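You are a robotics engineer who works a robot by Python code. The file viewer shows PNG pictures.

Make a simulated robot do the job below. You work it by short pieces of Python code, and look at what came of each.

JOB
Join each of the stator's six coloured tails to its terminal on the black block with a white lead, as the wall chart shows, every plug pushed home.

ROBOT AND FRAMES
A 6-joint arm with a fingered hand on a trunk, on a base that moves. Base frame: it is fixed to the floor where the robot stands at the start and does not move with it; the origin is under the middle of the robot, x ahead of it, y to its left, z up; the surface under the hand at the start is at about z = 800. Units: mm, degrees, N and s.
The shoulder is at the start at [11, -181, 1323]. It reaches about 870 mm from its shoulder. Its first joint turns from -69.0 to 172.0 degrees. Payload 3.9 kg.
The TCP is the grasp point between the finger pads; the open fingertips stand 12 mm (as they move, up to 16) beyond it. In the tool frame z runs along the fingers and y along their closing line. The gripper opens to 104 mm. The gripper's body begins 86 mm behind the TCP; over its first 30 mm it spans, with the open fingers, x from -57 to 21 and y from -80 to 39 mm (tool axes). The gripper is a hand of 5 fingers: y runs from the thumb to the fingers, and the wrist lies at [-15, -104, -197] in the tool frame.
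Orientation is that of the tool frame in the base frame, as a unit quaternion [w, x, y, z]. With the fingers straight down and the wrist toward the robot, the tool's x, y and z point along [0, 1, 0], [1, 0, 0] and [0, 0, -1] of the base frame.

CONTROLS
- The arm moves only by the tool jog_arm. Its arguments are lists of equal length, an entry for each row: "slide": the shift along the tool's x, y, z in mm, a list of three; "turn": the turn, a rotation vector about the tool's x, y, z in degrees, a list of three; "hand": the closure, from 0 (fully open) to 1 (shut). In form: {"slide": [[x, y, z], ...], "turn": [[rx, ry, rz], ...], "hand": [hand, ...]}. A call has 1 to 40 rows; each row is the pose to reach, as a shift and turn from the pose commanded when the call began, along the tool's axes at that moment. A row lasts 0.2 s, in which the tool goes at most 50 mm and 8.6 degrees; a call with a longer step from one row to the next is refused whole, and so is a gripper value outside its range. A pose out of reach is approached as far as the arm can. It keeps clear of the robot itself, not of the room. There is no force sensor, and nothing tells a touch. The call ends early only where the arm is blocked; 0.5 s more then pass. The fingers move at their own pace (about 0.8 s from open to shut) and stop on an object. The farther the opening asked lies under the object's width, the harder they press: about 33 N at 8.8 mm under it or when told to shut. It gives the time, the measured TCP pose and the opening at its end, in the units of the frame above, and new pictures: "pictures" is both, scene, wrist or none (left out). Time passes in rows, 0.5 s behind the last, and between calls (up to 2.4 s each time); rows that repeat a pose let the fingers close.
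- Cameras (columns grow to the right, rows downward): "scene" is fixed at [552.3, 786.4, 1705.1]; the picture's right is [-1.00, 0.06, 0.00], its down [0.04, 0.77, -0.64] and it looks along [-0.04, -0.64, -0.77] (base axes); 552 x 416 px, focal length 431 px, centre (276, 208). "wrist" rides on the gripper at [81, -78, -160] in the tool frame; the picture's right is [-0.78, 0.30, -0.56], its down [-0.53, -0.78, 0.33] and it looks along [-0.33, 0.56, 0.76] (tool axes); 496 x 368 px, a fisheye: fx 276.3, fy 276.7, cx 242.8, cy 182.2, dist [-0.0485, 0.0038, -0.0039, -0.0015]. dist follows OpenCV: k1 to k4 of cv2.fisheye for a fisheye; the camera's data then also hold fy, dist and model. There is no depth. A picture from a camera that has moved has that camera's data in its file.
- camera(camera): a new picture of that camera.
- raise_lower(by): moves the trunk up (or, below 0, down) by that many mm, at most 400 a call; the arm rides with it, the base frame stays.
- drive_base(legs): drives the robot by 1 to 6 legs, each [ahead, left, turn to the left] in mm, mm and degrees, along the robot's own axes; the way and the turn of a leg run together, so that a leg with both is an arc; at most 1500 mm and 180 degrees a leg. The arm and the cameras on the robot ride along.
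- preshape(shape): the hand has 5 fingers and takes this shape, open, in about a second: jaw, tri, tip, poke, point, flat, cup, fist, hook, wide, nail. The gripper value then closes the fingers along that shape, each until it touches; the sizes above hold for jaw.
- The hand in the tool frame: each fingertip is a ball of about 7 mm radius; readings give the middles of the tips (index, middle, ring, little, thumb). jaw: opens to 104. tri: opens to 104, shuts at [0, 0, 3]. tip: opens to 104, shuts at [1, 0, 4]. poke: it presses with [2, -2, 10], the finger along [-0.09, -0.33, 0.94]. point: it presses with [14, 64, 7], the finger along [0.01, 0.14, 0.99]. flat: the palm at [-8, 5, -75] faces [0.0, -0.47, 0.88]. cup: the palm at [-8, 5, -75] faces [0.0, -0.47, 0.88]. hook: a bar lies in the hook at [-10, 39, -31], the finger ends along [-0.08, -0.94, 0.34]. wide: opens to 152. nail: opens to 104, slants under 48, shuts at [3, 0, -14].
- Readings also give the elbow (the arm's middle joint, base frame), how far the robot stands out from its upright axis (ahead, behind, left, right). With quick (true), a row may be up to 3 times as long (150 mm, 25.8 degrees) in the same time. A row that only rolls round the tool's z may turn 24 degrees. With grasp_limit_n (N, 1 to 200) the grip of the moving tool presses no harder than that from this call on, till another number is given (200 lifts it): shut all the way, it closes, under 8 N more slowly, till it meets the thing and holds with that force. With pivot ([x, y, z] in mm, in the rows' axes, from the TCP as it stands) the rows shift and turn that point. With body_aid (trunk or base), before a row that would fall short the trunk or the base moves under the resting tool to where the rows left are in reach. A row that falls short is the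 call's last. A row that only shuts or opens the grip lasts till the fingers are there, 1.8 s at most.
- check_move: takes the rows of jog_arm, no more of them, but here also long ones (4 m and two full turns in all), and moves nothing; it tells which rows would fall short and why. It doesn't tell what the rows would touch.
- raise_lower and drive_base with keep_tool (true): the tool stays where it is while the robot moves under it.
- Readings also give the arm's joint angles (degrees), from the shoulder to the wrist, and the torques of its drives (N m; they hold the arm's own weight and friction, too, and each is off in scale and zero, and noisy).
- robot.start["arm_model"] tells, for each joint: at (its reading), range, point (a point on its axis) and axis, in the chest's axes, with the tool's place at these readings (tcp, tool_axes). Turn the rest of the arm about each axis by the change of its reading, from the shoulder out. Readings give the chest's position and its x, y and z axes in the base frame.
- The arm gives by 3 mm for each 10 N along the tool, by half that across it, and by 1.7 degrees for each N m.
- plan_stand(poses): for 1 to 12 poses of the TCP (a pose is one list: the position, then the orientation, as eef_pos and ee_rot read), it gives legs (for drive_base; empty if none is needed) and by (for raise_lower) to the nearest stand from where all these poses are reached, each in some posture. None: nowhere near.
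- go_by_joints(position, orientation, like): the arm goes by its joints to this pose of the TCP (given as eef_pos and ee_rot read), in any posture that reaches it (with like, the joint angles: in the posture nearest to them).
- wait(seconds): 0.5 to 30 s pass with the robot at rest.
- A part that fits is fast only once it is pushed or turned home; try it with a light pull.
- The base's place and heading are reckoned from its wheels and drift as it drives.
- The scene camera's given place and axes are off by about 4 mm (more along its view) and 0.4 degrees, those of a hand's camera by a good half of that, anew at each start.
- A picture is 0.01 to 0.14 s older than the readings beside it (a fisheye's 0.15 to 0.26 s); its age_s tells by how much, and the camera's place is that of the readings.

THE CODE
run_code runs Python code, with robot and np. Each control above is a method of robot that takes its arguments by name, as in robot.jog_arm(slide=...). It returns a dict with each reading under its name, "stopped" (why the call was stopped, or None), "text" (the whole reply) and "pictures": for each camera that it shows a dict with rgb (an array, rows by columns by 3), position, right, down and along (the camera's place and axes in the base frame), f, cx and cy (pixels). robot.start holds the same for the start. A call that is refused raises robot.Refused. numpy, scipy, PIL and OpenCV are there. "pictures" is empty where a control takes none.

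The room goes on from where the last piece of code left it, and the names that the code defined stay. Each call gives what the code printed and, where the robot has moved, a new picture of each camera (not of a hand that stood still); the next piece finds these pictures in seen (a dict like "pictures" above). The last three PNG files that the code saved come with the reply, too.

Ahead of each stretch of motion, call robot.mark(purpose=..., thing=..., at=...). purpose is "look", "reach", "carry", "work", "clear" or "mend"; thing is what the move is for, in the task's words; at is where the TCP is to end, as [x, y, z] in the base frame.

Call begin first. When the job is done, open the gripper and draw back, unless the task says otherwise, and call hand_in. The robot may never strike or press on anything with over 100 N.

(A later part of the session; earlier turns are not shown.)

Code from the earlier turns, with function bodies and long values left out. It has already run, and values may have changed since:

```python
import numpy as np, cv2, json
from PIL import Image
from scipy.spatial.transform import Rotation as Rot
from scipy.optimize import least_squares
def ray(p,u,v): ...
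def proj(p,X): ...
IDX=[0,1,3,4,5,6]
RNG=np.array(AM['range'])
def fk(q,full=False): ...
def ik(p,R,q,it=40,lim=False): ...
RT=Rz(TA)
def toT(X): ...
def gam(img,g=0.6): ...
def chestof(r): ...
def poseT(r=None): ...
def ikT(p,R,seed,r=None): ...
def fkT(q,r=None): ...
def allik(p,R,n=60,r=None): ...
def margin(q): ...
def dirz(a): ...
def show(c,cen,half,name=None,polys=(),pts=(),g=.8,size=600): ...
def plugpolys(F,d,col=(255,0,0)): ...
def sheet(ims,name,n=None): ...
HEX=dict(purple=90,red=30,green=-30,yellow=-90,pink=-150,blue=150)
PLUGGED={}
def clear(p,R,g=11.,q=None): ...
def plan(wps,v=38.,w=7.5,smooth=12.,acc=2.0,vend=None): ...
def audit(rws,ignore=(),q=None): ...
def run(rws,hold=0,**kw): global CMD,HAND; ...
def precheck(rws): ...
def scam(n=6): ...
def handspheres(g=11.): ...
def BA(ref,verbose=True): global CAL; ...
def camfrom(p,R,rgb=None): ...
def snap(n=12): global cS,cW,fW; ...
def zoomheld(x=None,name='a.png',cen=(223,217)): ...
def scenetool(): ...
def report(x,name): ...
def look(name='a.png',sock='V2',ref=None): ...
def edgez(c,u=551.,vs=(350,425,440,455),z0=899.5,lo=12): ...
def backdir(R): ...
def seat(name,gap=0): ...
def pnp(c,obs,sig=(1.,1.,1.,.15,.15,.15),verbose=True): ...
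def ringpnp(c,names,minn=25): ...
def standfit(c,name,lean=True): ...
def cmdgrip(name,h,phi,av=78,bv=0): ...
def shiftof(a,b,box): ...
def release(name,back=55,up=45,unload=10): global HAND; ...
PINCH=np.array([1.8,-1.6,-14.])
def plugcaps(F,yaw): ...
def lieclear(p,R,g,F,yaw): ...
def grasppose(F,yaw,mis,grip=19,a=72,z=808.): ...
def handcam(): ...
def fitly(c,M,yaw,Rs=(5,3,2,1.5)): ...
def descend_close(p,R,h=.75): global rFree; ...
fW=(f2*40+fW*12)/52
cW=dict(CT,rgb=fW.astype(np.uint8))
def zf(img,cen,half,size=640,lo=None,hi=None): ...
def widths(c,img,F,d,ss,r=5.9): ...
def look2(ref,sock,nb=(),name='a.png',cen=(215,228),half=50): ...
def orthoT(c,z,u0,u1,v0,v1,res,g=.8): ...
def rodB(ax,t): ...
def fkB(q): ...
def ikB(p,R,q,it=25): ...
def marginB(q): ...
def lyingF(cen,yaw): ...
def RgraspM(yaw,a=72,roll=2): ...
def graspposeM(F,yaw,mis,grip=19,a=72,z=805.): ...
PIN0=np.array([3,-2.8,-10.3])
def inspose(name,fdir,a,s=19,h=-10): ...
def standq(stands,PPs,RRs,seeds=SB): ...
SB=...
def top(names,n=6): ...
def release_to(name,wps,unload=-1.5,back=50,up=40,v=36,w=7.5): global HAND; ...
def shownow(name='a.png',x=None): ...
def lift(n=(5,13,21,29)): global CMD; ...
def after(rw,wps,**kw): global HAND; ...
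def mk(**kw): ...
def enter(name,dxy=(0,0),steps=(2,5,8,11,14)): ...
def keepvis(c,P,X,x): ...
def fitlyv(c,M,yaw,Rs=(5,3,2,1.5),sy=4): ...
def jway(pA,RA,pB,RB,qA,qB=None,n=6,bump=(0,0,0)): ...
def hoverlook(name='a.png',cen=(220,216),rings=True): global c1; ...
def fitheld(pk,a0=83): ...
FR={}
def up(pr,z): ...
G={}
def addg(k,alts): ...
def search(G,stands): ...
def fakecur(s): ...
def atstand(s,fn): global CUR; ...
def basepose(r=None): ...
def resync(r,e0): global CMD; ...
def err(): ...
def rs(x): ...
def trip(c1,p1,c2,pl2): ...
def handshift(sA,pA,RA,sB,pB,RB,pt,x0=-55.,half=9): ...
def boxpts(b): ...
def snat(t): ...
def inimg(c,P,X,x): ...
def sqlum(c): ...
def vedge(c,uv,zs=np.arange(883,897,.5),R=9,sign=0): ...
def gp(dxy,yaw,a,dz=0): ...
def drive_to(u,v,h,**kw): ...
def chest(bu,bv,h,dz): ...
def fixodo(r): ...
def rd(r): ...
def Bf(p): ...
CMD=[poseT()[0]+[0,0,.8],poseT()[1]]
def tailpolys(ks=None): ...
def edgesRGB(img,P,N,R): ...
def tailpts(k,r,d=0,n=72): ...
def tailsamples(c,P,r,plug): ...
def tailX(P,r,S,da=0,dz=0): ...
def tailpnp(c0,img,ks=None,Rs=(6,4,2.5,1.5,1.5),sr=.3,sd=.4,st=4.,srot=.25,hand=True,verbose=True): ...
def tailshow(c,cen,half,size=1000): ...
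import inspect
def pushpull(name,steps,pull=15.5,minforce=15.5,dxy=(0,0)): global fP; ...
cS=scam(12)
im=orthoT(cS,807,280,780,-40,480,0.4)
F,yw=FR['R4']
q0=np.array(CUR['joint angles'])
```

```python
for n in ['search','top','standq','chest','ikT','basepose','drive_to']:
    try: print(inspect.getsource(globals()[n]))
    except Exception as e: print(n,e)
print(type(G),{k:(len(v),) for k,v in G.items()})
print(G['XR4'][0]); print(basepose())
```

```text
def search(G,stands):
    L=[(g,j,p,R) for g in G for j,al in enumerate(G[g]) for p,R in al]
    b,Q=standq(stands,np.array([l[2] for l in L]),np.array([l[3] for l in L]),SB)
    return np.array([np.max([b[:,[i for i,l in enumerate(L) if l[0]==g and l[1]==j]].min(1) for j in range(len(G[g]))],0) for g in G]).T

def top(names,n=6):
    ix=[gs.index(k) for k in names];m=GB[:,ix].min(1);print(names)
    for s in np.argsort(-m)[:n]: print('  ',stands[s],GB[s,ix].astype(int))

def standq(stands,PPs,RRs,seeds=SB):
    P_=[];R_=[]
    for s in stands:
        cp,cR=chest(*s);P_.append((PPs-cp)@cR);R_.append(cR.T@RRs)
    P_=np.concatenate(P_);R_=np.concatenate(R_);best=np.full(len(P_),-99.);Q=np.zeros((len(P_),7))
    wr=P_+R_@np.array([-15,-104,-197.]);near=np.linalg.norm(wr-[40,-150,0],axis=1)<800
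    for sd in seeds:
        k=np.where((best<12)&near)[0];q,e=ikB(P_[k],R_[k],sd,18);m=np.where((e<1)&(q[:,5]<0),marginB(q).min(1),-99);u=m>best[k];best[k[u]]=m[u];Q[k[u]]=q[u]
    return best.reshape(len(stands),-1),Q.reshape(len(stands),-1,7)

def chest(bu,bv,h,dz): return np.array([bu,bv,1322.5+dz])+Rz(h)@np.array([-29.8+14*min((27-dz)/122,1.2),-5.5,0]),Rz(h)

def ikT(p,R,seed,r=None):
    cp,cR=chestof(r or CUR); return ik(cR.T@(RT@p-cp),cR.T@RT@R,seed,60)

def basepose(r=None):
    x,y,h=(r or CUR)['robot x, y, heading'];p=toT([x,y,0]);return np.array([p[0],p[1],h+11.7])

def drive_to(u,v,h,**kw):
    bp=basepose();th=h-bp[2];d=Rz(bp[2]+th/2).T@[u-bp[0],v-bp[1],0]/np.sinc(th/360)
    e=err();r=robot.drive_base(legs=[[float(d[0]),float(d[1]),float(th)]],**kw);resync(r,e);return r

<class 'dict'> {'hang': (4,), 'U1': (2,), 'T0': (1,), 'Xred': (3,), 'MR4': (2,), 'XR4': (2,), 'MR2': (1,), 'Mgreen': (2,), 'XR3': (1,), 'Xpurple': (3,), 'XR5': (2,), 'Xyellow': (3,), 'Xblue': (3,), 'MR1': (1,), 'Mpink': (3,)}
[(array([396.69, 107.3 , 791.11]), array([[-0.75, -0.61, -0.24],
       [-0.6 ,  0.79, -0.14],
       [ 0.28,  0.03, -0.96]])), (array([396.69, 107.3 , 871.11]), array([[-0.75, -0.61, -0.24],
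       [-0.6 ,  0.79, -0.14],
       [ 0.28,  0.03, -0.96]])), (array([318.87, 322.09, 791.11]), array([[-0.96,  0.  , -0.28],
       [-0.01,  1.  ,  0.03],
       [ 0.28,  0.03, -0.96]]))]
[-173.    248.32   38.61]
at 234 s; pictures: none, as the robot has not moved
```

```python
print(chestof(CUR), chest(-173,248.3,38.6,-95))
st=[(-173,248.3,38.6,-95)]
for g in G:
    if g in('hang','U1','T0'):continue
    for j,al in enumerate(G[g]):
        b,Q=standq(st,np.array([l[0] for l in al]),np.array([l[1] for l in al]),SB)
        print(g,j,np.round(b[0]),np.round(Q[0,0][IDX]), 'ytool',round(np.degrees(np.arctan2(al[0][1][1,1],al[0][1][0,1]))))
```

```text
(array([-131.18,  265.27, 1227.3 ]), array([[ 0.89, -0.45,  0.04],
       [ 0.45,  0.89,  0.02],
       [-0.05,  0.  ,  1.  ]])) (array([-181.92,  234.14, 1227.5 ]), array([[ 0.78, -0.62,  0.  ],
       [ 0.62,  0.78,  0.  ],
       [ 0.  ,  0.  ,  1.  ]]))
Xred 0 [-4. -1.] [  44.   24.   21.  -62.  -76. -116.] ytool 50
Xred 1 [-12.  -8.] [  36.   36.   13.   -4. -102. -158.] ytool 75
Xred 2 [-29. -25.] [ 39.  33.  -4.  77. -86. 114.] ytool 100
MR4 0 [ 12. -61. -99.] [ 20.  31.  37. -40.  -7.  -4.] ytool -52
MR4 1 [21. 23.  2.] [ 10.  38.  46. -33. -22. -15.] ytool -27
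XR4 0 [-53. -37.  -8.] [ 45.  36. -28.  20.  -9. 157.] ytool 128
XR4 1 [-42. -33.   5.] [-77. 114.   3. 168. -53. 146.] ytool 103
MR2 0 [ 9. 20.] [ 19.  35.  34. -35. -34. -31.] ytool -15
Mgreen 0 [-22. -22.] [  28.   37.   18.  174. -137. -167.] ytool -28
Mgreen 1 [-30. -32.] [  34.   44.   10. -130. -145.  140.] ytool -15
XR3 0 [-38. -38.] [  33.   37.  -13.   44.  -41. -172.] ytool 91
Xpurple 0 [5. 8.] [  30.   36.   30.  -25.  -92. -134.] ytool 75
Xpurple 1 [-13.  -9.] [ 29.  35.  12.  71. -95. 127.] ytool 100
Xpurple 2 [-32. -27.] [ 39.  34.  -7.  81. -65. 108.] ytool 120
XR5 0 [-23. -13.] [  27.   32.    2.   40.  -24. -165.] ytool 107
XR5 1 [-11. -28.] [  13.   39.   14.   53.  -47. -143.] ytool 82
Xyellow 0 [-34. -21.] [-39. 106.  39. -97. -74.   8.] ytool 90
Xyellow 1 [-16. -11.] [ 15.  48.   9. 109. -86. 102.] ytool 105
Xyellow 2 [-38. -28.] [ 32.  44. -13.  96. -56. 100.] ytool 120
Xblue 0 [18. 16.] [  16.   50.   43.  -29.  -94. -114.] ytool 80
Xblue 1 [-0.  3.] [ 13.  43.  25.  92. -99. 115.] ytool 105
Xblue 2 [-37. -29.] [ -50.  109.   28. -143.  -60.   40.] ytool 125
MR1 0 [2. 7.] [ 12.  47.  27. -19. -56. -41.] ytool -1
Mpink 0 [23. 26.] [ 25.  30.  48. -70. -37.  65.] ytool -80
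Mpink 1 [24. 18.] [ 13.  48.  50. -52. -55.  73.] ytool -60
Mpink 2 [  3. -14.] [ -1.  69.  44. -48. -88.  92.] ytool -35
at 234 s; pictures: none, as the robot has not moved
```

```python
am=robot.start['arm_model']
q0=np.array(am['at'],float)
import types,dis
def gnames(co):
    s={i.argval for i in dis.get_instructions(co) if i.opname=='LOAD_GLOBAL'}
    for c in co.co_consts:
        if isinstance(c,types.CodeType): s|=gnames(c)
    return s
used={}
for k_,v_ in list(globals().items()):
    if isinstance(v_,types.FunctionType) and v_.__globals__ is globals():
        for g_ in gnames(v_.__code__):
            if g_ in globals() and not isinstance(globals()[g_],(types.FunctionType,types.ModuleType,type)): used.setdefault(g_,[]).append(k_)
print({k:v[:3] for k,v in used.items() if len(k)<=3})
print(sorted(k for k in used if len(k)>3))
print(fkT(np.array(CUR['joint angles']))[0],poseT()[0])
st=[(-173,248.3,38.6,-95)]
for g_ in G:
    if g_ in('hang','U1','T0'):continue
    for j_,al in enumerate(G[g_]):
        b_,Q_=standq(st,np.array([l[0] for l in al]),np.array([l[1] for l in al]),SB)
        print(g_,j_,np.round(b_[0]),np.round(Q_[0,0][IDX]), 'ytool',round(np.degrees(np.arctan2(al[0][1][1,1],al[0][1][0,1]))))
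```

```text
{'AX': ['fk', 'fkB'], 'T0p': ['fk', 'fkB'], 'q0': ['fk', 'fkB'], 'T0R': ['fk', 'fkB'], 'IDX': ['fk', 'ik', 'margin'], 'PT': ['fk', 'fkB'], 'RNG': ['ik', 'margin', 'marginB'], 'RT': ['toT', 'ortho', 'poseT'], 'TL': ['mkposes', 'mk2'], 'RE': ['mkposes'], 'TM': ['mkposes', 'mk2', 'mkL'], 'CUR': ['poseT', 'ikT', 'fkT'], 'ODO': ['Bf', 'fixodo'], 'CMD': ['rows', 'plan', 'run'], 'qa': ['probe', 'probe2'], 'LE': ['mk2', 'mkL'], 'rng': ['allik'], 'PL': ['plugpts', 'pinpts', 'fitpicks'], 'OBS': ['obsplug', 'obsring', 'BA'], 'VW': ['obsplug', 'obsring', 'BA'], 'HEX': ['BA', 'clear', 'tailpolys'], 'CAL': ['BA', 'clear', 'wcam'], 'PP': ['tcpfor'], 'HX': ['heldW', 'cmdfor', 'heldV'], 'UP': ['ringshift', 'seat', 'standfit'], 'MS': ['mount'], 'CT': ['incam', 'camfrom', 'toolfrom'], 'OFF': ['cmdfor', 'heldV', 'viscam'], 'fts': ['tipsV'], 'SC': ['vis'], 'fW': ['snap', 'zoomheld', 'hoverlook'], 'cW': ['snap', 'look', 'handcam'], 'cS': ['snap', 'zoomheld', 'scenetool'], 'SN': ['snap', 'snat'], 'rA': ['look'], 'GP': ['cmdgrip'], 'GB': ['top'], 'gs': ['top'], 'c1': ['hoverlook'], 'rB': ['pushpull', 'enter'], 'G': ['addg'], 'SB': ['search'], 'z': ['rs'], 'ch': ['rs'], 'TR': ['tailpnp']}
['HAND', 'HIST', 'HMASK', 'PIN0', 'PINCH', 'PLUGGED', 'STAND', 'TNAMES', 'VSIG', 'pin0', 'rFree', 'robot', 'stands']
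[ 676.11  231.84 1006.41] [ 677.09  230.32 1004.8 ]
Xred 0 [34. 36.] [ 33.  20.  63. -47. -35. -19.] ytool 50
Xred 1 [41. 39.] [ 24.  31.  78.   3. -24. -59.] ytool 75
Xred 2 [25. 23.] [  23.   47.   78.   83.  -29. -122.] ytool 100
MR4 0 [ 6. -6. -5.] [   8.   21.   90.  -20. -109.   75.] ytool -52
MR4 1 [19.  6. -2.] [ -2.  24. 101. -17. -96.  60.] ytool -27
XR4 0 [-1. -6. 27.] [  28.   41.   57.   71. -116.  -97.] ytool 128
XR4 1 [18. 10. 30.] [ 14.  51.  68.  90. -97. -74.] ytool 103
MR2 0 [31. 13.] [  7.  25.  89. -15. -84.  48.] ytool -15
Mgreen 0 [25. 21.] [ 16.  47.  75.  33. -17.  92.] ytool -28
Mgreen 1 [19. 16.] [ 22.  53.  67.  90. -25.  39.] ytool -15
XR3 0 [26. 18.] [ 18.  46.  72.  80. -80. -67.] ytool 91
Xpurple 0 [37. 40.] [ 18.  27.  88.  -6. -29. -52.] ytool 75
Xpurple 1 [27. 24.] [  14.   45.   92.   63.  -24. -101.] ytool 100
Xpurple 2 [20. 17.] [  24.   52.   75.  113.  -46. -146.] ytool 120
XR5 0 [18. 17.] [ 12.  41.  85.  83. -97. -61.] ytool 107
XR5 1 [22.  7.] [ -2.  50.  97.  87. -71. -39.] ytool 82
Xyellow 0 [13.  4.] [ -5.  59.  91.  29.  -4. -53.] ytool 90
Xyellow 1 [ -1. -10.] [   1.   73.   80.  149.  -24. -162.] ytool 105
Xyellow 2 [7. 1.] [  16.   65.   63.  138.  -54. -163.] ytool 120
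Xblue 0 [36. 31.] [  4.  36. 102.  -4. -28. -43.] ytool 80
Xblue 1 [11.  4.] [ -4.  61. 103.  74. -11. -97.] ytool 105
Xblue 2 [8. 2.] [  10.   64.   82.  135.  -43. -156.] ytool 125
MR1 0 [33. 16.] [ -0.  39.  89.   2. -69.  42.] ytool -1
Mpink 0 [20. 26.] [ 14.  22.  89. -50. -70. 152.] ytool -80
Mpink 1 [20. 25.] [  2.  35.  97. -33. -54. 152.] ytool -60
Mpink 2 [ 4. -8.] [-12.  56.  94. -27. -24. 168.] ytool -35
at 234 s; pictures: none, as the robot has not moved
```

```python
def evalp(p,R,st_=None,g=11.,ign=()):
    st_=st_ or [tuple(basepose())+(CUR_DZ,)]
    b,Q=standq(st_,np.array([p,p+[0,0,50]]),np.array([R,R]),SB)
    c=clear(p,R,g,Q[0,0] if b[0,0]>-50 else None)
    return np.round(b[0]).astype(int).tolist(),np.round(Q[0,0][IDX]).astype(int).tolist(),{k:(round(v[0]),v[1]) for k,v in sorted(c.items(),key=lambda kv:kv[1][0]) if v[0]<20 and k not in ign}
CUR_DZ=-95
print({k:CAL['pts'][k] for k in CAL['pts']})
for fd in (-15,0,10,20,30,40,50):
    print('Xgreen',fd,*evalp(*inspose('green',fd,83,17),ign=('t_green',)))
for fd in (50,60,70,80):
    print('Mgreen',fd,*evalp(*inspose('green',fd,-75,17),ign=('t_green',)))
for mis in (-40,-30,-20,0):
  for a_ in (74,84,92):
    print('XR2',mis,a_,*evalp(*grasppose(*FR['R2'],mis,18,a_,805),g=26,ign=('table',)))
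```

```text
{'L0': array([722.88, 507.16, 807.75]), 'L1': array([490.08, 485.36, 807.75]), 'L2': array([448.25, 473.41, 807.75]), 'L3': array([412.  , 477.38, 807.75]), 'L4': array([346.86, 539.48, 807.75]), 'L5': array([313.06, 520.43, 807.75]), 'R1': array([518.38,  43.24, 807.75]), 'R2': array([442.38,  30.6 , 807.75]), 'R3': array([406.91,  35.58, 807.75]), 'R4': array([384.36,  97.81, 807.75]), 'R5': array([314.7 ,  77.51, 807.75]), 'U1': array([589.81, 439.77, 900.59]), 'V1': array([589.26, 399.77, 900.59]), 'W1': array([588.7 , 359.78, 900.59]), 'W2': array([641.79, 439.05, 900.59]), 'U2': array([641.24, 399.06, 900.59]), 'V2': array([640.69, 359.06, 900.59]), 'purple': array([615.57, 256.48, 986.4 ]), 'red': array([664.42, 227.21, 986.44]), 'green': array([663.59, 170.48, 986.4 ]), 'yellow': array([613.98, 142.77, 986.43]), 'pink': array([565.17, 171.92, 986.38]), 'blue': array([565.92, 228.75, 986.39])}
Xgreen -15 [33, 30] [17, 39, 79, 2, -16, -51] {'p_red': (1, 6), 't_yellow': (8, 21), 't_red': (10, 6), 't_pink': (11, 59), 't_blue': (14, 57)}
Xgreen 0 [22, 18] [14, 50, 83, 64, -15, -101] {'t_yellow': (9, 21), 't_pink': (10, 58), 'p_red': (12, 4), 't_red': (17, 5)}
Xgreen 10 [15, 11] [17, 57, 75, 111, -25, -141] {'t_pink': (10, 57), 't_yellow': (12, 21), 'p_red': (17, 2)}
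Xgreen 20 [14, 12] [26, 56, 62, 123, -44, -158] {'t_pink': (10, 57), 't_yellow': (18, 21)}
Xgreen 30 [5, 14] [41, 53, 41, 119, -67, -167] {'t_pink': (13, 11), 'rotor': (19, 92)}
Xgreen 40 [-99, -99] [0, 0, 0, 0, 0, 0] {'easel': (13, 80), 't_yellow': (15, 10)}
Xgreen 50 [-99, -99] [0, 0, 0, 0, 0, 0] {'easel': (2, 80), 't_yellow': (10, 10), 'rotor': (18, 85)}
Mgreen 50 [31, 27] [15, 41, 73, -7, -21, 128] {'t_yellow': (2, 56), 'stator': (8, 53)}
Mgreen 60 [26, 22] [15, 46, 74, 25, -17, 100] {'stator': (10, 53), 't_yellow': (11, 45)}
Mgreen 70 [21, 17] [18, 51, 72, 70, -20, 59] {'stator': (14, 53), 't_yellow': (16, 20)}
Mgreen 80 [19, 15] [27, 53, 59, 102, -34, 24] {'t_yellow': (15, 18), 'stator': (17, 53)}
XR2 -40 74 [-99, -4] [0, 0, 0, 0, 0, 0] {'stator': (0, 73), 't_pink': (15, 73)}
XR2 -40 84 [14, 11] [37, 42, 43, 70, -101, -96] {'stator': (14, 72)}
XR2 -40 92 [22, 21] [25, 46, 59, 80, -93, -93] {}
XR2 -30 74 [-99, -99] [0, 0, 0, 0, 0, 0] {'stator': (-3, 74), 't_pink': (12, 74)}
XR2 -30 84 [-99, 4] [0, 0, 0, 0, 0, 0] {'stator': (13, 74)}
XR2 -30 92 [14, 12] [33, 43, 50, 73, -101, -105] {}
XR2 -20 74 [-99, -99] [0, 0, 0, 0, 0, 0] {'stator': (-16, 78), 't_yellow': (3, 79), 't_pink': (7, 75)}
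XR2 -20 84 [-99, -1] [0, 0, 0, 0, 0, 0] {'stator': (7, 77)}
XR2 -20 92 [9, 4] [42, 40, 38, 63, -106, -119] {'t_pink': (19, 91), 'stator': (20, 91)}
XR2 0 74 [-99, -99] [0, 0, 0, 0, 0, 0] {'stator': (-40, 78), 't_yellow': (-35, 80), 't_pink': (-18, 78), 't_green': (5, 80)}
XR2 0 84 [-99, -99] [0, 0, 0, 0, 0, 0] {'stator': (-21, 78), 't_yellow': (-6, 79), 't_pink': (4, 78)}
XR2 0 92 [-99, -5] [0, 0, 0, 0, 0, 0] {'stator': (0, 78), 't_yellow': (19, 79)}
at 234 s; pictures: none, as the robot has not moved
```

```python
for mis in (0,12,25):
  for a_ in (80,90):
    print('MR4',mis,a_,*evalp(*graspposeM(*FR['R4'],mis,18,a_,805),g=26,ign=('table',)))
for cen in ((322,275),(330,300)):
 for yw_ in (-140,-155,-170):
  for a_ in (90,98):
    print('place',cen,yw_,a_,*evalp(*graspposeM(lyingF(cen,yw_),yw_,0,17,a_,806),g=26,ign=('table',)))
for mis in (0,15,25):
  for a_ in (74,80):
    g_=graspposeM(*FR['R2'],mis,18,a_,805)
    print('MR2',mis,a_,*evalp(*g_,g=26,ign=('table',)),lieclear(*g_,26,*FR['R3']))
```

```text
MR4 0 80 [9, 1] [4, 22, 95, -18, -106, 80] {}
MR4 0 90 [15, 7] [-3, 25, 102, -14, -100, 89] {}
MR4 12 80 [16, 7] [-1, 24, 100, -16, -99, 73] {}
MR4 12 90 [23, 14] [-8, 29, 106, -10, -92, 83] {}
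MR4 25 80 [23, 15] [-6, 27, 105, -12, -92, 66] {}
MR4 25 90 [31, 24] [-13, 34, 110, -5, -84, 77] {}
place (322, 275) -140 90 [-2, -1] [7, -9, 96, -49, -99, 80] {}
place (322, 275) -140 98 [-6, -5] [2, -10, 101, -48, -92, 84] {}
place (322, 275) -155 90 [1, 1] [11, -9, 90, -48, -108, 93] {}
place (322, 275) -155 98 [-3, -2] [7, -10, 95, -50, -101, 97] {}
place (322, 275) -170 90 [-1, -7] [16, -7, 84, -45, -116, 107] {}
place (322, 275) -170 98 [0, -1] [12, -9, 88, -49, -110, 110] {}
place (330, 300) -140 90 [-2, -2] [10, -11, 91, -50, -98, 81] {}
place (330, 300) -140 98 [-5, -5] [6, -12, 96, -50, -91, 85] {}
place (330, 300) -155 90 [0, -1] [15, -10, 85, -49, -107, 95] {}
place (330, 300) -155 98 [-3, -3] [11, -12, 90, -52, -100, 99] {}
place (330, 300) -170 90 [-1, -7] [20, -9, 79, -45, -116, 109] {}
place (330, 300) -170 98 [-1, -1] [16, -11, 83, -50, -110, 112] {}
MR2 0 74 [24, 17] [13, 22, 83, -20, -91, 57] {} (0.4, 13, 0)
MR2 0 80 [27, 19] [9, 24, 87, -15, -88, 62] {} (0.6, 13, 0)
MR2 15 74 [32, 24] [7, 25, 90, -14, -83, 48] {} (7.2, 13, 0)
MR2 15 80 [33, 27] [4, 28, 93, -8, -80, 52] {} (7.5, 13, 0)
MR2 25 74 [32, 29] [3, 28, 93, -9, -78, 41] {} (11.8, 13, 0)
MR2 25 80 [34, 33] [0, 32, 96, -3, -74, 46] {} (12.0, 13, 0)
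at 234 s; pictures: none, as the robot has not moved
```

```python
F4,y4=FR['R4']
gp=grasppose(F4,y4,-27,18,78,805)
print(evalp(*gp,g=26,ign=('table',)))
rw0=release('red',unload=-3.5,up=50)
qA=audit(rw0,ignore=('p_red','t_red'))
pA,RA,_=rw0[-1]
wp,qB=jway(pA,RA,*up(gp,95),qA,np.array([14,51,0,68,90,-97,-74.]),n=6,bump=(-25,0,30))
for p_,R_ in wp: print(p_,np.round(R_[:,2],2))
bd=backdir(CMD[1]);p0=CMD[0]+[0,0,-3.5];R0=CMD[1].copy()
head=rw0[:3]
rw=after(head,[(p0+bd*12+[0,0,4],R0,.77),(p0+bd*30+[0,0,20],R0,.77),(p0+bd*50+[0,0,50],R0,.77)],v=18,smooth=4,acc=1.5)
rw=after(rw,[(p_,R_,.75) for p_,R_ in wp]+[(*up(gp,22),.75)],v=36,w=7,smooth=14)
audit(rw,ignore=('p_red','t_red'));print(len(rw));precheck(rw)
```

```text
([18, 10], [8, 54, 74, 94, -89, -73], {})
9 rows; joint margins [ 86.54  40.64  50.09 157.29  84.1  118.39] end q [ 20.54  30.96  93.91  -5.62 -30.9  -49.02] | near: {'t_blue': (6.8, 'row1', 's60'), 't_purple': (12.7, 'row1', 's10'), 't_green': (17.6, 'row2', 's15'), 't_pink': (19.4, 'row2', 's77')}
9 rows; joint margins [ 86.54  40.64  50.09 157.29  84.1  118.39] end q [ 20.54  30.96  93.91  -5.62 -30.9  -49.02] | near: {'t_blue': (6.8, 'row1', 's60'), 't_purple': (12.7, 'row1', 's10'), 't_green': (17.6, 'row2', 's15'), 't_pink': (19.4, 'row2', 's77')}
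[613.56 206.53 994.68] [ 0.88 -0.25 -0.4 ]
[584.33 175.25 943.45] [ 0.73 -0.23 -0.64]
[541.68 150.15 903.33] [ 0.52 -0.19 -0.83]
[492.44 131.2  878.42] [ 0.28 -0.14 -0.95]
[442.87 117.87 871.98] [ 0.03 -0.08 -1.  ]
[397.55 108.92 886.  ] [-0.21 -0.01 -0.98]
28 rows; joint margins [ 67.78   1.89  43.76  56.26  26.29 102.21] end q [  9.17  57.94  77.83  97.83 -88.71 -69.79] | near: {'stator': (-9.5, 'row15', 's28'), 't_blue': (-9.5, 'row14', 's6'), 't_pink': (-8.5, 'row15', 's53'), 't_purple': (10.1, 'row12', 's4'), 't_green': (17.6, 'row2', 's15'), 'table': (19.3, 'row27', 's0')}
28
check: every row is in reach
at 234 s; pictures: scene, wrist
```

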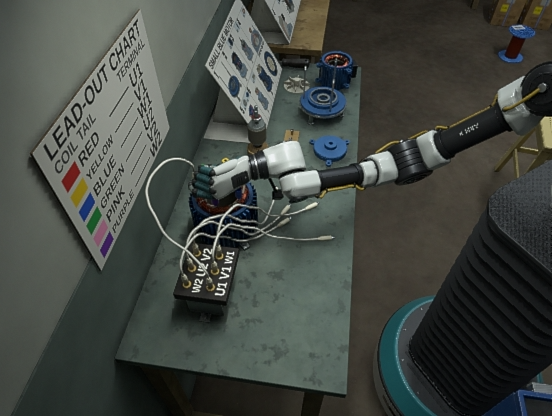

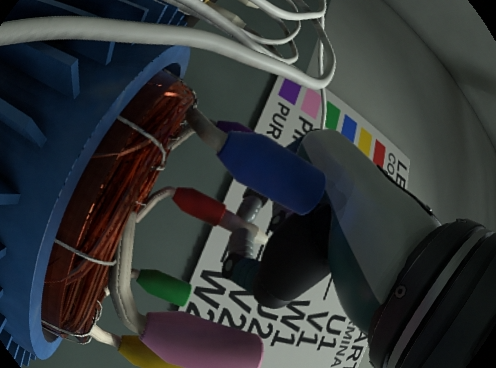

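```python
from scipy.optimize import minimize
HS11=handspheres(26.)
def fastclear(p,R,pts,j5,extra=None,Hs=HS11):
    X=p+Hs[:,:3]@R.T;r=Hs[:,3]
    ex=np.array([pts[2]]+[pts[3]+j5*t for t in (0,50,100,150,206)]+[pts[4]]);X=np.vstack([X,ex]);r=np.r_[r,75,42,42,42,42,55,50]
    if extra is not None: X=np.vstack([X,p+extra[:,:3]@R.T]);r=np.r_[r,extra[:,3]]
    P=CAL['pts'];cen=(P['purple']+P['yellow'])/2
    def cyl(c,rad,top): return (np.hypot(np.maximum(np.linalg.norm(X[:,:2]-c[:2],axis=1)-rad,0),np.maximum(X[:,2]-top,0))-r)
    def box(lo,hi): return np.linalg.norm(np.maximum(np.maximum(np.array(lo)-X,X-np.array(hi)),0),axis=1)-r
    d=[box((283,-590,0),(775,592,800)),box((551,333,0),(666,470,945)),cyl(cen,79,942),cyl(cen,64,957),774-X[:,0]-r,cyl(np.array([585,-75.]),32,965),box((570,-420,0),(775,-120,1060))]
    d+=[cyl(P[k],8,P[k][2]+(60 if k in PLUGGED else 0)) for k in HEX]
    for c_,r_ in SOFT: d.append(np.linalg.norm(X-c_,axis=1)-r-r_)
    return np.min(d,0)
SOFT=[]
def chain(p,R,q):
    cp,cR=chestof(CUR);q,e=ik(cR.T@(RT@p-cp),cR.T@RT@R,q,12);_,_,pts,axs=fk(q,True)
    return q,e,toT(pts@cR.T+cp),toT(cR@axs[3])
def curve(pA,RA,pB,RB,z,n,rv=None):
    z=z.reshape(-1,6);t=np.linspace(0,1,n+1)[1:];B=np.stack([np.sin(np.pi*(k+1)*t)/(k+1) for k in range(len(z))],1);D=B@z
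    rv=Rot.from_matrix(RB@RA.T).as_rotvec() if rv is None else rv
    return [(pA+(pB-pA)*ti+d[:3],Rot.from_rotvec(np.radians(d[3:]/4)).as_matrix()@Rot.from_rotvec(rv*ti).as_matrix()@RA) for ti,d in zip(t,D)]
def autopath(pA,RA,qA,pB,RB,n=12,cmin=28,mmin=12,extra=None,z0=None,pen=None,rv=None,it=25):
    def res(z):
        q=qA;o=[];pp,RR=pA,RA
        for i,(p,R) in enumerate(curve(pA,RA,pB,RB,z,n,rv)):
            q2,e,pts,j5=chain(p,R,q)
            c=fastclear(p,R,pts,j5,extra)
            o+=[(p-pp)*.25,np.degrees(Rot.from_matrix(R@RR.T).as_rotvec())*.5,(q2-q)[IDX]*.45,[e*2,2.*max(0,cmin-c.min())],2.5*np.maximum(0,mmin-margin(q2))]
            if pen: o.append(np.atleast_1d(pen(p,R,(i+1)/n)))
            q=q2;pp,RR=p,R
        return np.concatenate(o)
    z=least_squares(res,np.zeros(18) if z0 is None else z0,diff_step=None,x_scale=30.,max_nfev=it,jac=lambda z:np.stack([(res(z+d*1.)-r0_)/1. for r0_ in [res(z)] for d in np.eye(18)],1)).x
    autopath.z=z;return curve(pA,RA,pB,RB,z,n,rv)
import time;t0=time.time()
SOFT=[(np.array([545,280,960.]),25),(np.array([530,250,900.]),20)]
z0_=np.zeros(18);z0_[:3]=(-60,0,70)
wp=autopath(pA,RA,qA,*up(gp,80),z0=z0_);print(time.time()-t0)
rw=after(head,[(p0+bd*12+[0,0,4],R0,.77),(p0+bd*30+[0,0,20],R0,.77),(p0+bd*50+[0,0,48],R0,.77)]+[(p_,R_,.75) for p_,R_ in wp]+[(*up(gp,22),.75)],v=32,w=7,smooth=8,acc=3)
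for p_,R_,h_ in rw: print(p_.round(),np.round(R_[:,2],2))
audit(rw,ignore=('p_red','t_red'));precheck(rw)
```

```text
8.303797483444214
[ 677.  230. 1004.] [ 0.96 -0.25 -0.12]
[ 677.  230. 1003.] [ 0.96 -0.25 -0.12]
[ 677.  230. 1003.] [ 0.96 -0.25 -0.12]
[ 670.  232. 1005.] [ 0.96 -0.25 -0.12]
[ 656.  235. 1015.] [ 0.96 -0.25 -0.12]
[ 639.  240. 1036.] [ 0.96 -0.25 -0.12]
[ 616.  240. 1050.] [ 0.96 -0.24 -0.14]
[ 586.  235. 1050.] [ 0.96 -0.21 -0.2 ]
[ 556.  227. 1050.] [ 0.95 -0.18 -0.27]
[ 526.  219. 1049.] [ 0.92 -0.15 -0.37]
[ 502.  211. 1048.] [ 0.87 -0.14 -0.47]
[ 483.  204. 1047.] [ 0.81 -0.13 -0.57]
[ 467.  198. 1044.] [ 0.74 -0.11 -0.66]
[ 454.  193. 1039.] [ 0.66 -0.1  -0.74]
[ 443.  188. 1034.] [ 0.57 -0.09 -0.81]
[ 435.  183. 1026.] [ 0.48 -0.08 -0.88]
[ 426.  177. 1017.] [ 0.37 -0.06 -0.93]
[ 420.  172. 1004.] [ 0.26 -0.05 -0.96]
[414. 165. 989.] [ 0.15 -0.03 -0.99]
[410. 157. 969.] [ 0.04 -0.02 -1.  ]
[406. 145. 943.] [-0.06 -0.01 -1.  ]
[402. 132. 915.] [-0.14 -0.   -0.99]
[399. 118. 887.] [-0.19 -0.01 -0.98]
[398. 109. 859.] [-0.21 -0.01 -0.98]
[398. 109. 833.] [-0.21 -0.01 -0.98]
[398. 109. 818.] [-0.21 -0.01 -0.98]
[398. 109. 813.] [-0.21 -0.01 -0.98]
27 rows; joint margins [-99. -99. -99. -99. -99. -99.] end q [  9.17  57.94  77.83  97.83 -88.71 -69.79] | near: {'t_blue': (6.8, 'row1', 's60'), 't_purple': (12.7, 'row1', 's10'), 't_green': (17.6, 'row2', 's15'), 'table': (19.3, 'row26', 's0'), 't_pink': (19.4, 'row2', 's77')}
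check: would fall short: row 11, 12, 13, 14, 15, 16, 17, 18, 19, 20, 21, 22, 23, 24, 25, 26, 27 (row 11: the arm can't take that pose from this posture; short by 7.0 mm and 2.0 degrees; another posture of the arm reaches the last pose; with body_aid the robot looks for a place from which the rows are in re
at 234 s; pictures: scene, wrist
```

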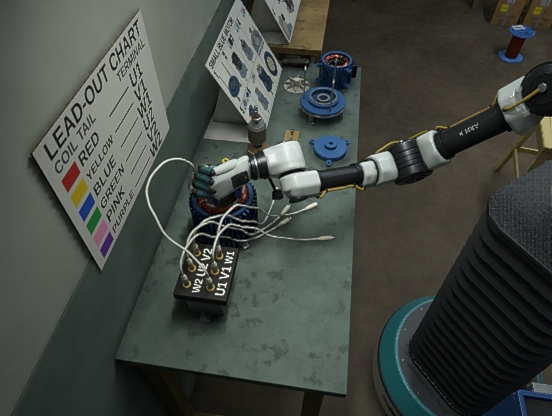

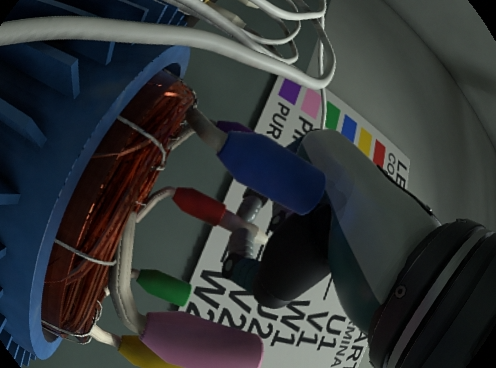

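```python
def fkfull(q):
    cp,cR=chestof(CUR);p,R,pts,axs=fk(q,True);J=np.vstack([np.cross(axs,p-pts).T,200*axs.T])
    U,_,V=np.linalg.svd(RT.T@cR@R)
    return toT(cR@p+cp),U@V,toT(pts@cR.T+cp),toT(cR@axs[3]),np.linalg.svd(J,compute_uv=False)[-1]
def jpath(pA,RA,qA,pB,RB,qB,n=14,cmin=28,mmin=12,smin=22,extra=None,z0=None,pen=None,it=40,K=4,verbose=True):
    qA,e=ikT(pA,RA,qA);qB,e2=ikT(pB,RB,qB);assert e<1 and e2<1,(e,e2)
    t=np.linspace(0,1,n+1)[1:];B=np.stack([np.sin(np.pi*(k+1)*t)/(k+1) for k in range(K)],1)
    def Qs(z): Q=qA+(qB-qA)*t[:,None];Q[:,IDX]+=B@z.reshape(K,6);return Q
    def res(z,rep=False):
        q=qA;o=[];pp,RR=pA,RA;L=[]
        for i,q2 in enumerate(Qs(z)):
            p,R,pts,j5,sv=fkfull(q2);c=fastclear(p,R,pts,j5,extra).min()
            o+=[(p-pp)*.3,np.degrees(Rot.from_matrix(R@RR.T).as_rotvec())*.6,(q2-q)[IDX]*.5,[2.*max(0,cmin-c),2*max(0,smin-sv)],2.5*np.maximum(0,mmin-margin(q2))]
            if pen: o.append(np.atleast_1d(pen(p,R,(i+1)/n)))
            q=q2;pp,RR=p,R;L.append((p,R,c,sv,margin(q2).min()))
        return L if rep else np.concatenate(o)
    so=least_squares(res,np.zeros(6*K) if z0 is None else z0,x_scale=10.,max_nfev=it,jac=lambda z:np.stack([(res(z+d*.2)-r0_)/.2 for r0_ in [res(z)] for d in np.eye(6*K)],1))
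    L=res(so.x,True);jpath.z=so.x;jpath.qB=qB;jpath.Q=Qs(so.x)
    if verbose: print('cost',round(so.cost),'clear',np.round([l[2] for l in L]).astype(int),'sv',np.round([l[3] for l in L]).astype(int),'margin',np.round([l[4] for l in L]).astype(int))
    return [(l[0],l[1]) for l in L[:-1]]+[(pB,RB)]
t0=time.time()
pA2=p0+bd*45+[0,0,35]
z0_=np.zeros(24);z0_[2]=25
wp=jpath(pA2,RA,qA,*up(gp,70),np.array([14,51,0,68,90,-97,-74.]),z0=z0_);print(time.time()-t0)
rw=after(head,[(p0+bd*12+[0,0,4],R0,.77),(p0+bd*30+[0,0,20],R0,.77),(pA2,R0,.77)]+[(p_,R_,.75) for p_,R_ in wp]+[(*up(gp,22),.75)],v=32,w=7,smooth=8,acc=3)
for p_,R_,h_ in rw: print(p_.round(),np.round(R_[:,2],2))
audit(rw,ignore=('p_red','t_red'));precheck(rw)
```

```text
cost 978 clear [39 35 31 31 29 28 27 32 40 39 51 58 67 67] sv [65 75 81 77 69 63 58 55 53 52 51 50 48 45] margin [39 37 34 31 28 25 22 20 17 15 14 11  9  7]
6.760321140289307
[ 677.  230. 1004.] [ 0.96 -0.25 -0.12]
[ 677.  230. 1003.] [ 0.96 -0.25 -0.12]
[ 677.  230. 1003.] [ 0.96 -0.25 -0.12]
[ 670.  232. 1005.] [ 0.96 -0.25 -0.12]
[ 656.  235. 1015.] [ 0.96 -0.25 -0.12]
[ 636.  240. 1034.] [ 0.96 -0.25 -0.13]
[ 618.  243. 1032.] [ 0.95 -0.2  -0.22]
[ 598.  251. 1026.] [ 0.94 -0.13 -0.32]
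[ 577.  262. 1021.] [ 0.91 -0.06 -0.41]
[ 555.  271. 1016.] [ 0.87  0.   -0.5 ]
[ 535.  275. 1007.] [ 0.82  0.04 -0.58]
[517. 273. 994.] [ 0.75  0.06 -0.66]
[502. 266. 976.] [ 0.68  0.07 -0.73]
[489. 254. 957.] [ 0.59  0.05 -0.81]
[477. 240. 936.] [ 0.49  0.04 -0.87]
[465. 222. 916.] [ 0.38  0.02 -0.92]
[453. 203. 898.] [ 0.27 -0.   -0.96]
[440. 182. 883.] [ 0.15 -0.01 -0.99]
[426. 159. 872.] [ 0.03 -0.02 -1.  ]
[412. 134. 864.] [-0.09 -0.02 -1.  ]
[399. 111. 858.] [-0.2  -0.01 -0.98]
[398. 109. 834.] [-0.21 -0.01 -0.98]
[398. 109. 818.] [-0.21 -0.01 -0.98]
[398. 109. 813.] [-0.21 -0.01 -0.98]
24 rows; joint margins [ 72.99   7.2   30.7   59.62  26.29 102.21] end q [  9.17  57.94  77.83  97.83 -88.71 -69.79] | near: {'t_blue': (6.8, 'row1', 's60'), 't_purple': (12.7, 'row1', 's10'), 't_green': (17.6, 'row2', 's15'), 'table': (19.3, 'row23', 's0'), 't_pink': (19.4, 'row2', 's77')}
check: every row is in reach
at 234 s; pictures: scene, wrist
```

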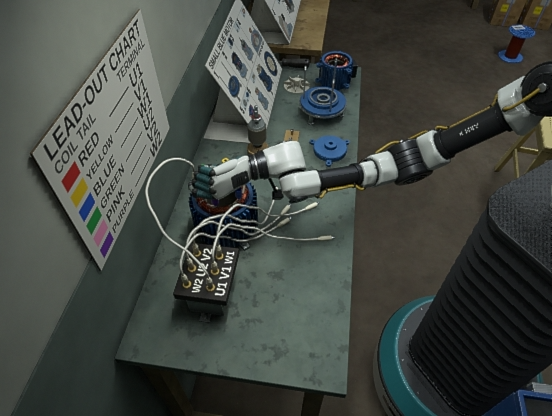

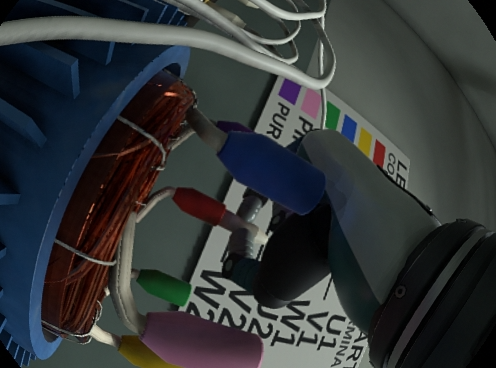

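```python
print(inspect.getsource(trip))
pm,Rm=poseT();cw=camfrom(pm+[-0.4,-1.9,2],Rm,cW['rgb'])
def rayof(c,uv):
    from scipy.optimize import least_squares as ls
    return ray(c,uv) if 'ray' in globals() else None
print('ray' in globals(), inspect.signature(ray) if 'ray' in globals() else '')
W1s=[(218,243),(220,225),(224,213),(230,207),(236,204),(245,205.5),(257,207),(263,210),(270,214.5)]
im=Image.fromarray(gam(cW['rgb'],.7)).resize((1488,1104),Image.BICUBIC);A=np.array(im)
for i,uv in enumerate(W1s):
    d=ray(cS,np.array(uv,float));d=d if np.ndim(d)==1 else d[0]
    zs=np.arange(810,1060,10.);X_=cS['position']+np.outer((zs-cS['position'][2])/d[2],d);P_=proj(cw,X_)*3+1
    col=[(255,0,0),(0,255,0),(0,128,255)][i%3]
    for z_,p_ in zip(zs,P_):
        if 0<p_[0]<1488 and 0<p_[1]<1104:
            cv2.circle(A,(int(p_[0]),int(p_[1])),2,col,-1)
            if z_%20==0: cv2.putText(A,'%d:%d'%(i,z_),(int(p_[0])+3,int(p_[1])),0,.38,col,1)
Image.fromarray(A).save('a.png')
```

```text
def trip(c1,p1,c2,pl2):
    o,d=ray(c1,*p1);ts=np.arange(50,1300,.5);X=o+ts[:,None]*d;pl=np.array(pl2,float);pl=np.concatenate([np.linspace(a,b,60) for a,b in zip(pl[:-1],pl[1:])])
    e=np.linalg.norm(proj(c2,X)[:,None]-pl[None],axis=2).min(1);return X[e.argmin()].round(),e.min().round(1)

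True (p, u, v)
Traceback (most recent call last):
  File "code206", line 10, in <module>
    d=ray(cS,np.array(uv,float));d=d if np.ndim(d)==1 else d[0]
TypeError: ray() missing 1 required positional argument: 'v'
at 234 s; pictures: none, as the robot has not moved
```

```python
A=np.array(im)
for i,uv in enumerate(W1s):
    o_,d=ray(cS,*uv)
    zs=np.arange(810,1060,5.);X_=o_+np.outer((zs-o_[2])/d[2],d);P_=proj(cw,X_)*3+1
    col=[(255,0,0),(0,255,0),(0,128,255)][i%3]
    for z_,p_ in zip(zs,P_):
        if 0<p_[0]<1488 and 0<p_[1]<1104:
            cv2.circle(A,(int(p_[0]),int(p_[1])),2,col,-1)
            if z_%20==0: cv2.putText(A,'%d:%d'%(i,z_),(int(p_[0])+3,int(p_[1])),0,.38,col,1)
Image.fromarray(A).save('a.png')
pl=[(0,33),(60,36),(150,41),(190,47),(230,62),(280,80),(305,86),(322,82),(331,65),(332,40),(328,15)]
for uv in W1s: print(uv,trip(cS,uv,cw,pl))
```

```text
(218, 243) (array([625., 258., 800.]), np.float64(0.2))
(220, 225) (array([604., 278., 905.]), np.float64(0.1))
(224, 213) (array([590., 279., 954.]), np.float64(0.2))
(230, 207) (array([576., 273., 970.]), np.float64(0.0))
(236, 204) (array([563., 265., 973.]), np.float64(0.3))
(245, 205.5) (array([549., 243., 944.]), np.float64(0.4))
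(257, 207) (array([527., 212., 906.]), np.float64(0.1))
(263, 210) (array([513., 209., 893.]), np.float64(52.0))
(270, 214.5) (array([497., 200., 867.]), np.float64(25.5))
at 234 s; pictures: a.png
```

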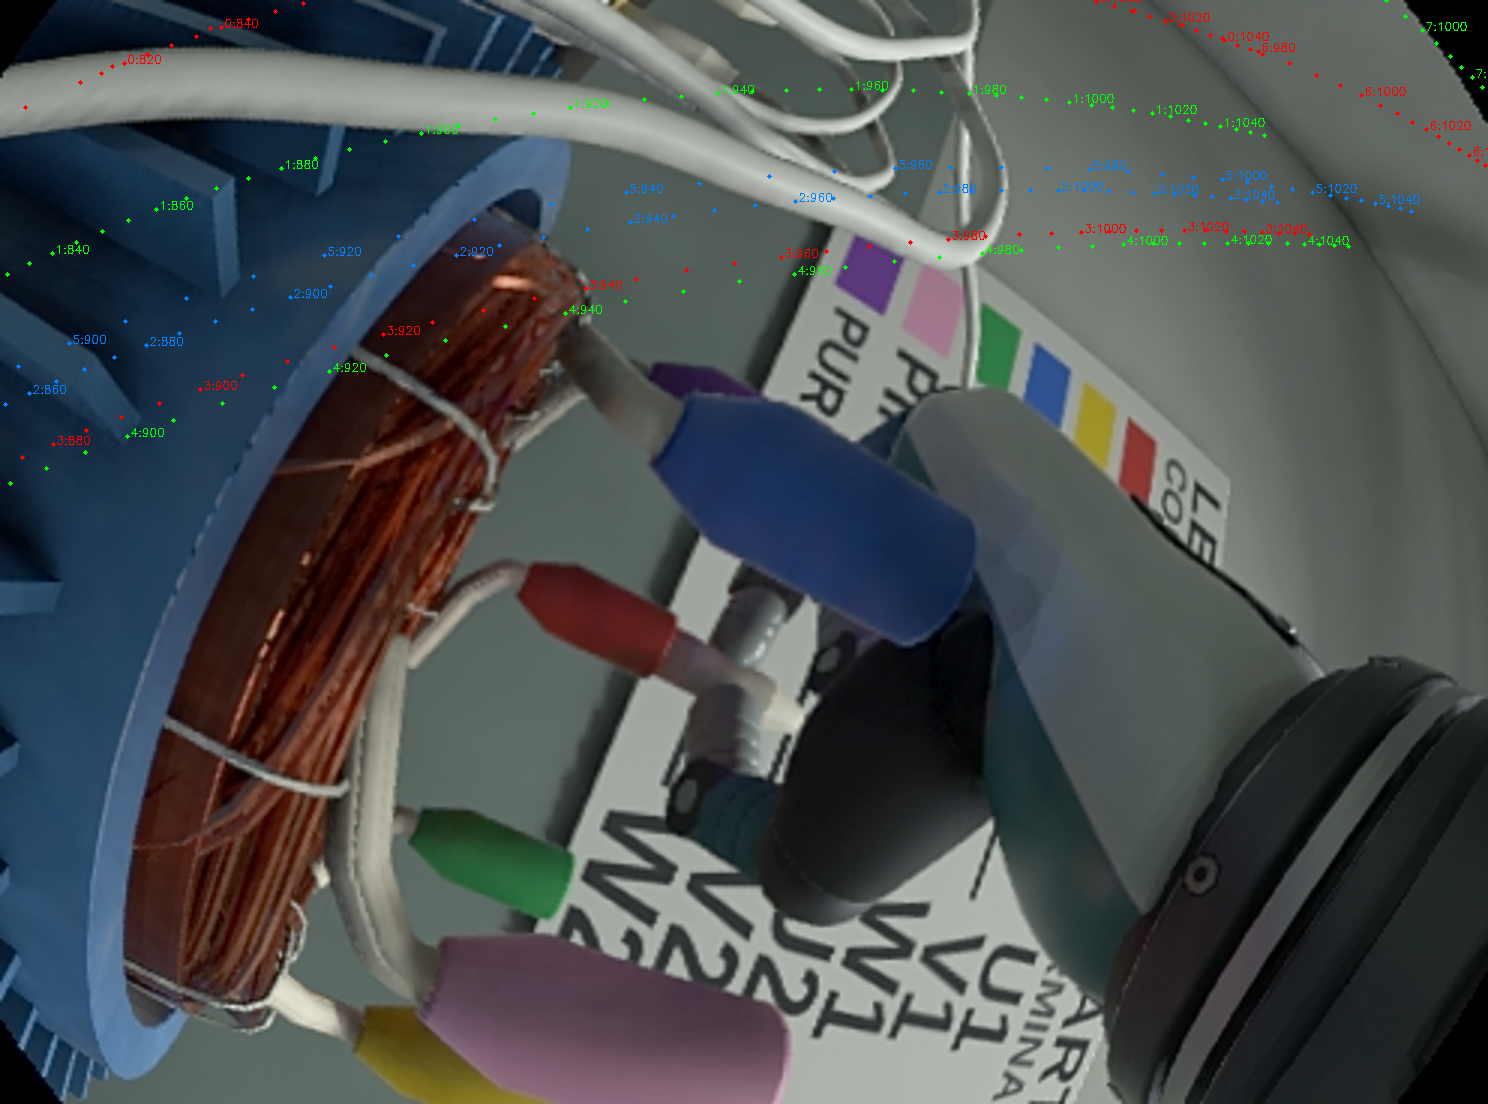

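```python
def softline(pts,r=0,step=18):
    pts=np.array(pts,float);o=[]
    for a_,b_ in zip(pts[:-1],pts[1:]):
        n_=max(1,int(np.linalg.norm(b_-a_)/step));o+=[(a_+(b_-a_)*t,r) for t in np.arange(n_)/n_]
    return o+[(pts[-1],r)]
cW1=[(589,360,938),(585,325,980),(577,300,990),(561,268,977),(549,243,944),(527,212,906),(515,180,850)]
cV1=[(589,400,938),(585,360,975),(570,315,975),(550,285,930),(525,245,865)]
SOFT=softline(cW1,2)+softline(cV1,2)
wp=jpath(pA2,RA,qA,*up(gp,60),np.array([14,51,0,68,90,-97,-74.]),z0=jpath.z,cmin=26)
rw=after(head,[(p0+bd*12+[0,0,4],R0,.77),(p0+bd*30+[0,0,20],R0,.77),(pA2,R0,.77)]+[(p_,R_,.75) for p_,R_ in wp]+[(*up(gp,22),.75)],v=32,w=7,smooth=8,acc=3)
print([p_.round().astype(int).tolist() for p_,R_,h_ in rw])
audit(rw,ignore=('p_red','t_red'));precheck(rw)
```

```text
cost 805 clear [37 34 33 29 25 26 33 29 37 34 41 51 62 57] sv [65 76 82 73 64 58 53 51 50 50 50 50 48 46] margin [39 35 32 29 25 22 19 16 15 14 13 12 10  8]
[[677, 230, 1004], [677, 230, 1003], [677, 230, 1003], [670, 232, 1005], [656, 235, 1015], [637, 240, 1033], [619, 236, 1031], [600, 236, 1025], [582, 238, 1020], [565, 237, 1011], [550, 232, 997], [536, 225, 980], [523, 216, 961], [510, 206, 941], [496, 195, 922], [482, 185, 906], [468, 175, 891], [452, 162, 878], [436, 148, 867], [419, 132, 858], [402, 114, 852], [398, 109, 833], [398, 109, 818], [398, 109, 813]]
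24 rows; joint margins [ 73.53   8.49  33.46  61.93  26.29 102.21] end q [  9.17  57.94  77.83  97.83 -88.71 -69.79] | near: {'t_blue': (6.8, 'row1', 's60'), 't_purple': (12.7, 'row1', 's10'), 't_green': (17.6, 'row2', 's15'), 'table': (19.3, 'row23', 's0'), 't_pink': (19.4, 'row2', 's77')}
check: every row is in reach
at 234 s; pictures: scene, wrist
```

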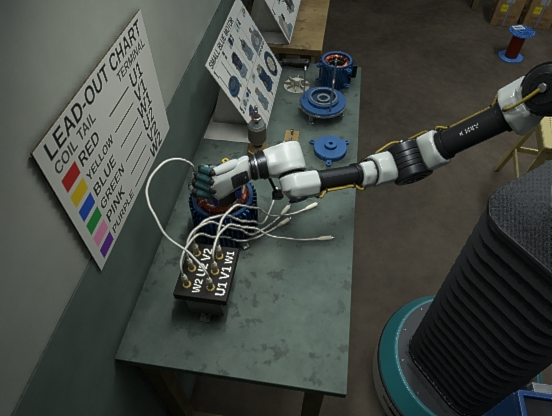

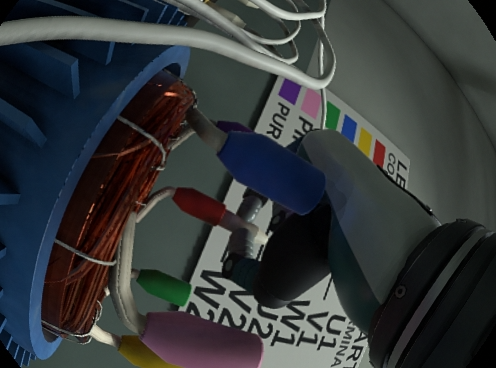

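```python
rw0=release('red',unload=-3.5,back=50,up=42)
r=run(rw0,grasp_limit_n=15)
snap(10);fRed=fW.copy()
pm,Rm=poseT();c1=tailpnp(camfrom(pm+[0,-2.5,2.5],Rm,cW['rgb']),fW);standfit(c1,'red')
imA=show(c1,proj(c1,CAL['pts']['red']+[0,0,15]),40,polys=seat('red',1),size=800,g=.7)
wp=jpath(CMD[0],CMD[1],np.array(CUR['joint angles']),*up(gp,60),np.array([14,51,0,68,90,-97,-74.]),z0=jpath.z,cmin=33)
rw=plan([(p_,R_,.75) for p_,R_ in wp]+[(*up(gp,22),.75)],v=32,w=7,smooth=8,acc=3)
audit(rw)
sheet([imA,show(cS,(230,210),90,size=800,g=.7)],'a.png')
if precheck(rw):
    robot.mark(purpose='reach',thing="free plug of the W1 lead",at=Bf(gp[0]))
    r=run(rw)
    ch=handcam();F4,y4=fitlyv(ch,(F4-17*dirz(y4))[:2],y4,sy=20)
    sheet([show(ch,proj(ch,F4-17*dirz(y4)),50,polys=plugpolys(F4,dirz(y4)),size=800,g=.7),show(cS,(260,210),90,size=800,g=.7)],'b.png')
```

```text
9 rows; joint margins [ 86.69  40.51  50.14 156.88  85.91 118.39] end q [ 20.69  30.74  91.97  -6.01 -29.09 -48.83] | near: {'t_blue': (6.8, 'row1', 's60'), 't_purple': (12.7, 'row1', 's10'), 't_green': (17.6, 'row2', 's15'), 't_pink': (19.4, 'row2', 's77')}
t 236.4 T [ 629.62  243.22 1045.4 ] gap 24.5 q [ 21.5  30.2  91.6  -5.9 -29.5 -50. ] stop None
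   meas-cmd [1.2  0.76 0.84] rot [-0.13 -0.14  0.08] tips [2.0, 19.5, -13.5] [2.1, -19.8, -15.6] tau [13.9   8.91  7.53 -0.87  0.66 -0.04]
tails [ 0.57 -0.98 -1.61  0.13 -0.23 -0.22] r 7.97 {'purple': (array([ 0.05, -0.16,  0.04]), 25), 'red': (array([-0.02,  0.35,  0.01]), 20), 'green': (array([ 0.07,  0.15, -0.19]), 37), 'yellow': (array([-0.03, -0.02,  0.14]), 17), 'pink': (array([-0.13, -0.08,  0.16]), 33), 'blue': (array([ 0.06, -0.23, -0.16]), 38)} rms 0.21 sd [0.75 0.23 0.18]
red gap, side, lean [ 2.45 -0.75  2.01] 0.65 [57]
cost 775 clear [41 36 35 33 32 34 39 36 41 37 43 53 63 57] sv [68 79 80 69 60 54 50 49 49 50 50 50 49 47] margin [38 35 32 28 24 21 18 16 15 14 13 12 10  9]
19 rows; joint margins [ 74.37   9.07  31.93  62.71  25.63 101.84] end q [  9.96  57.47  76.9   97.25 -89.37 -70.16] | near: {'table': (19.3, 'row18', 's0')}
check: every row is in reach
t 240.5 T [397.91 108.57 815.9 ] gap 26.1 q [  9.9  57.7  77.9  97.2 -89.3 -69.2] stop None
   meas-cmd [ 0.36 -0.35  2.9 ] rot [-0.09 -0.08  0.16] tips [2.0, 19.5, -13.5] [1.9, -20.6, -14.5] tau [ 9.62 15.43  4.78  0.05 -0.17  0.01]
lying [ 399.13  109.86 -142.03] 0.41 [91]
at 241 s; pictures: scene, wrist, a.png, b.png
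```

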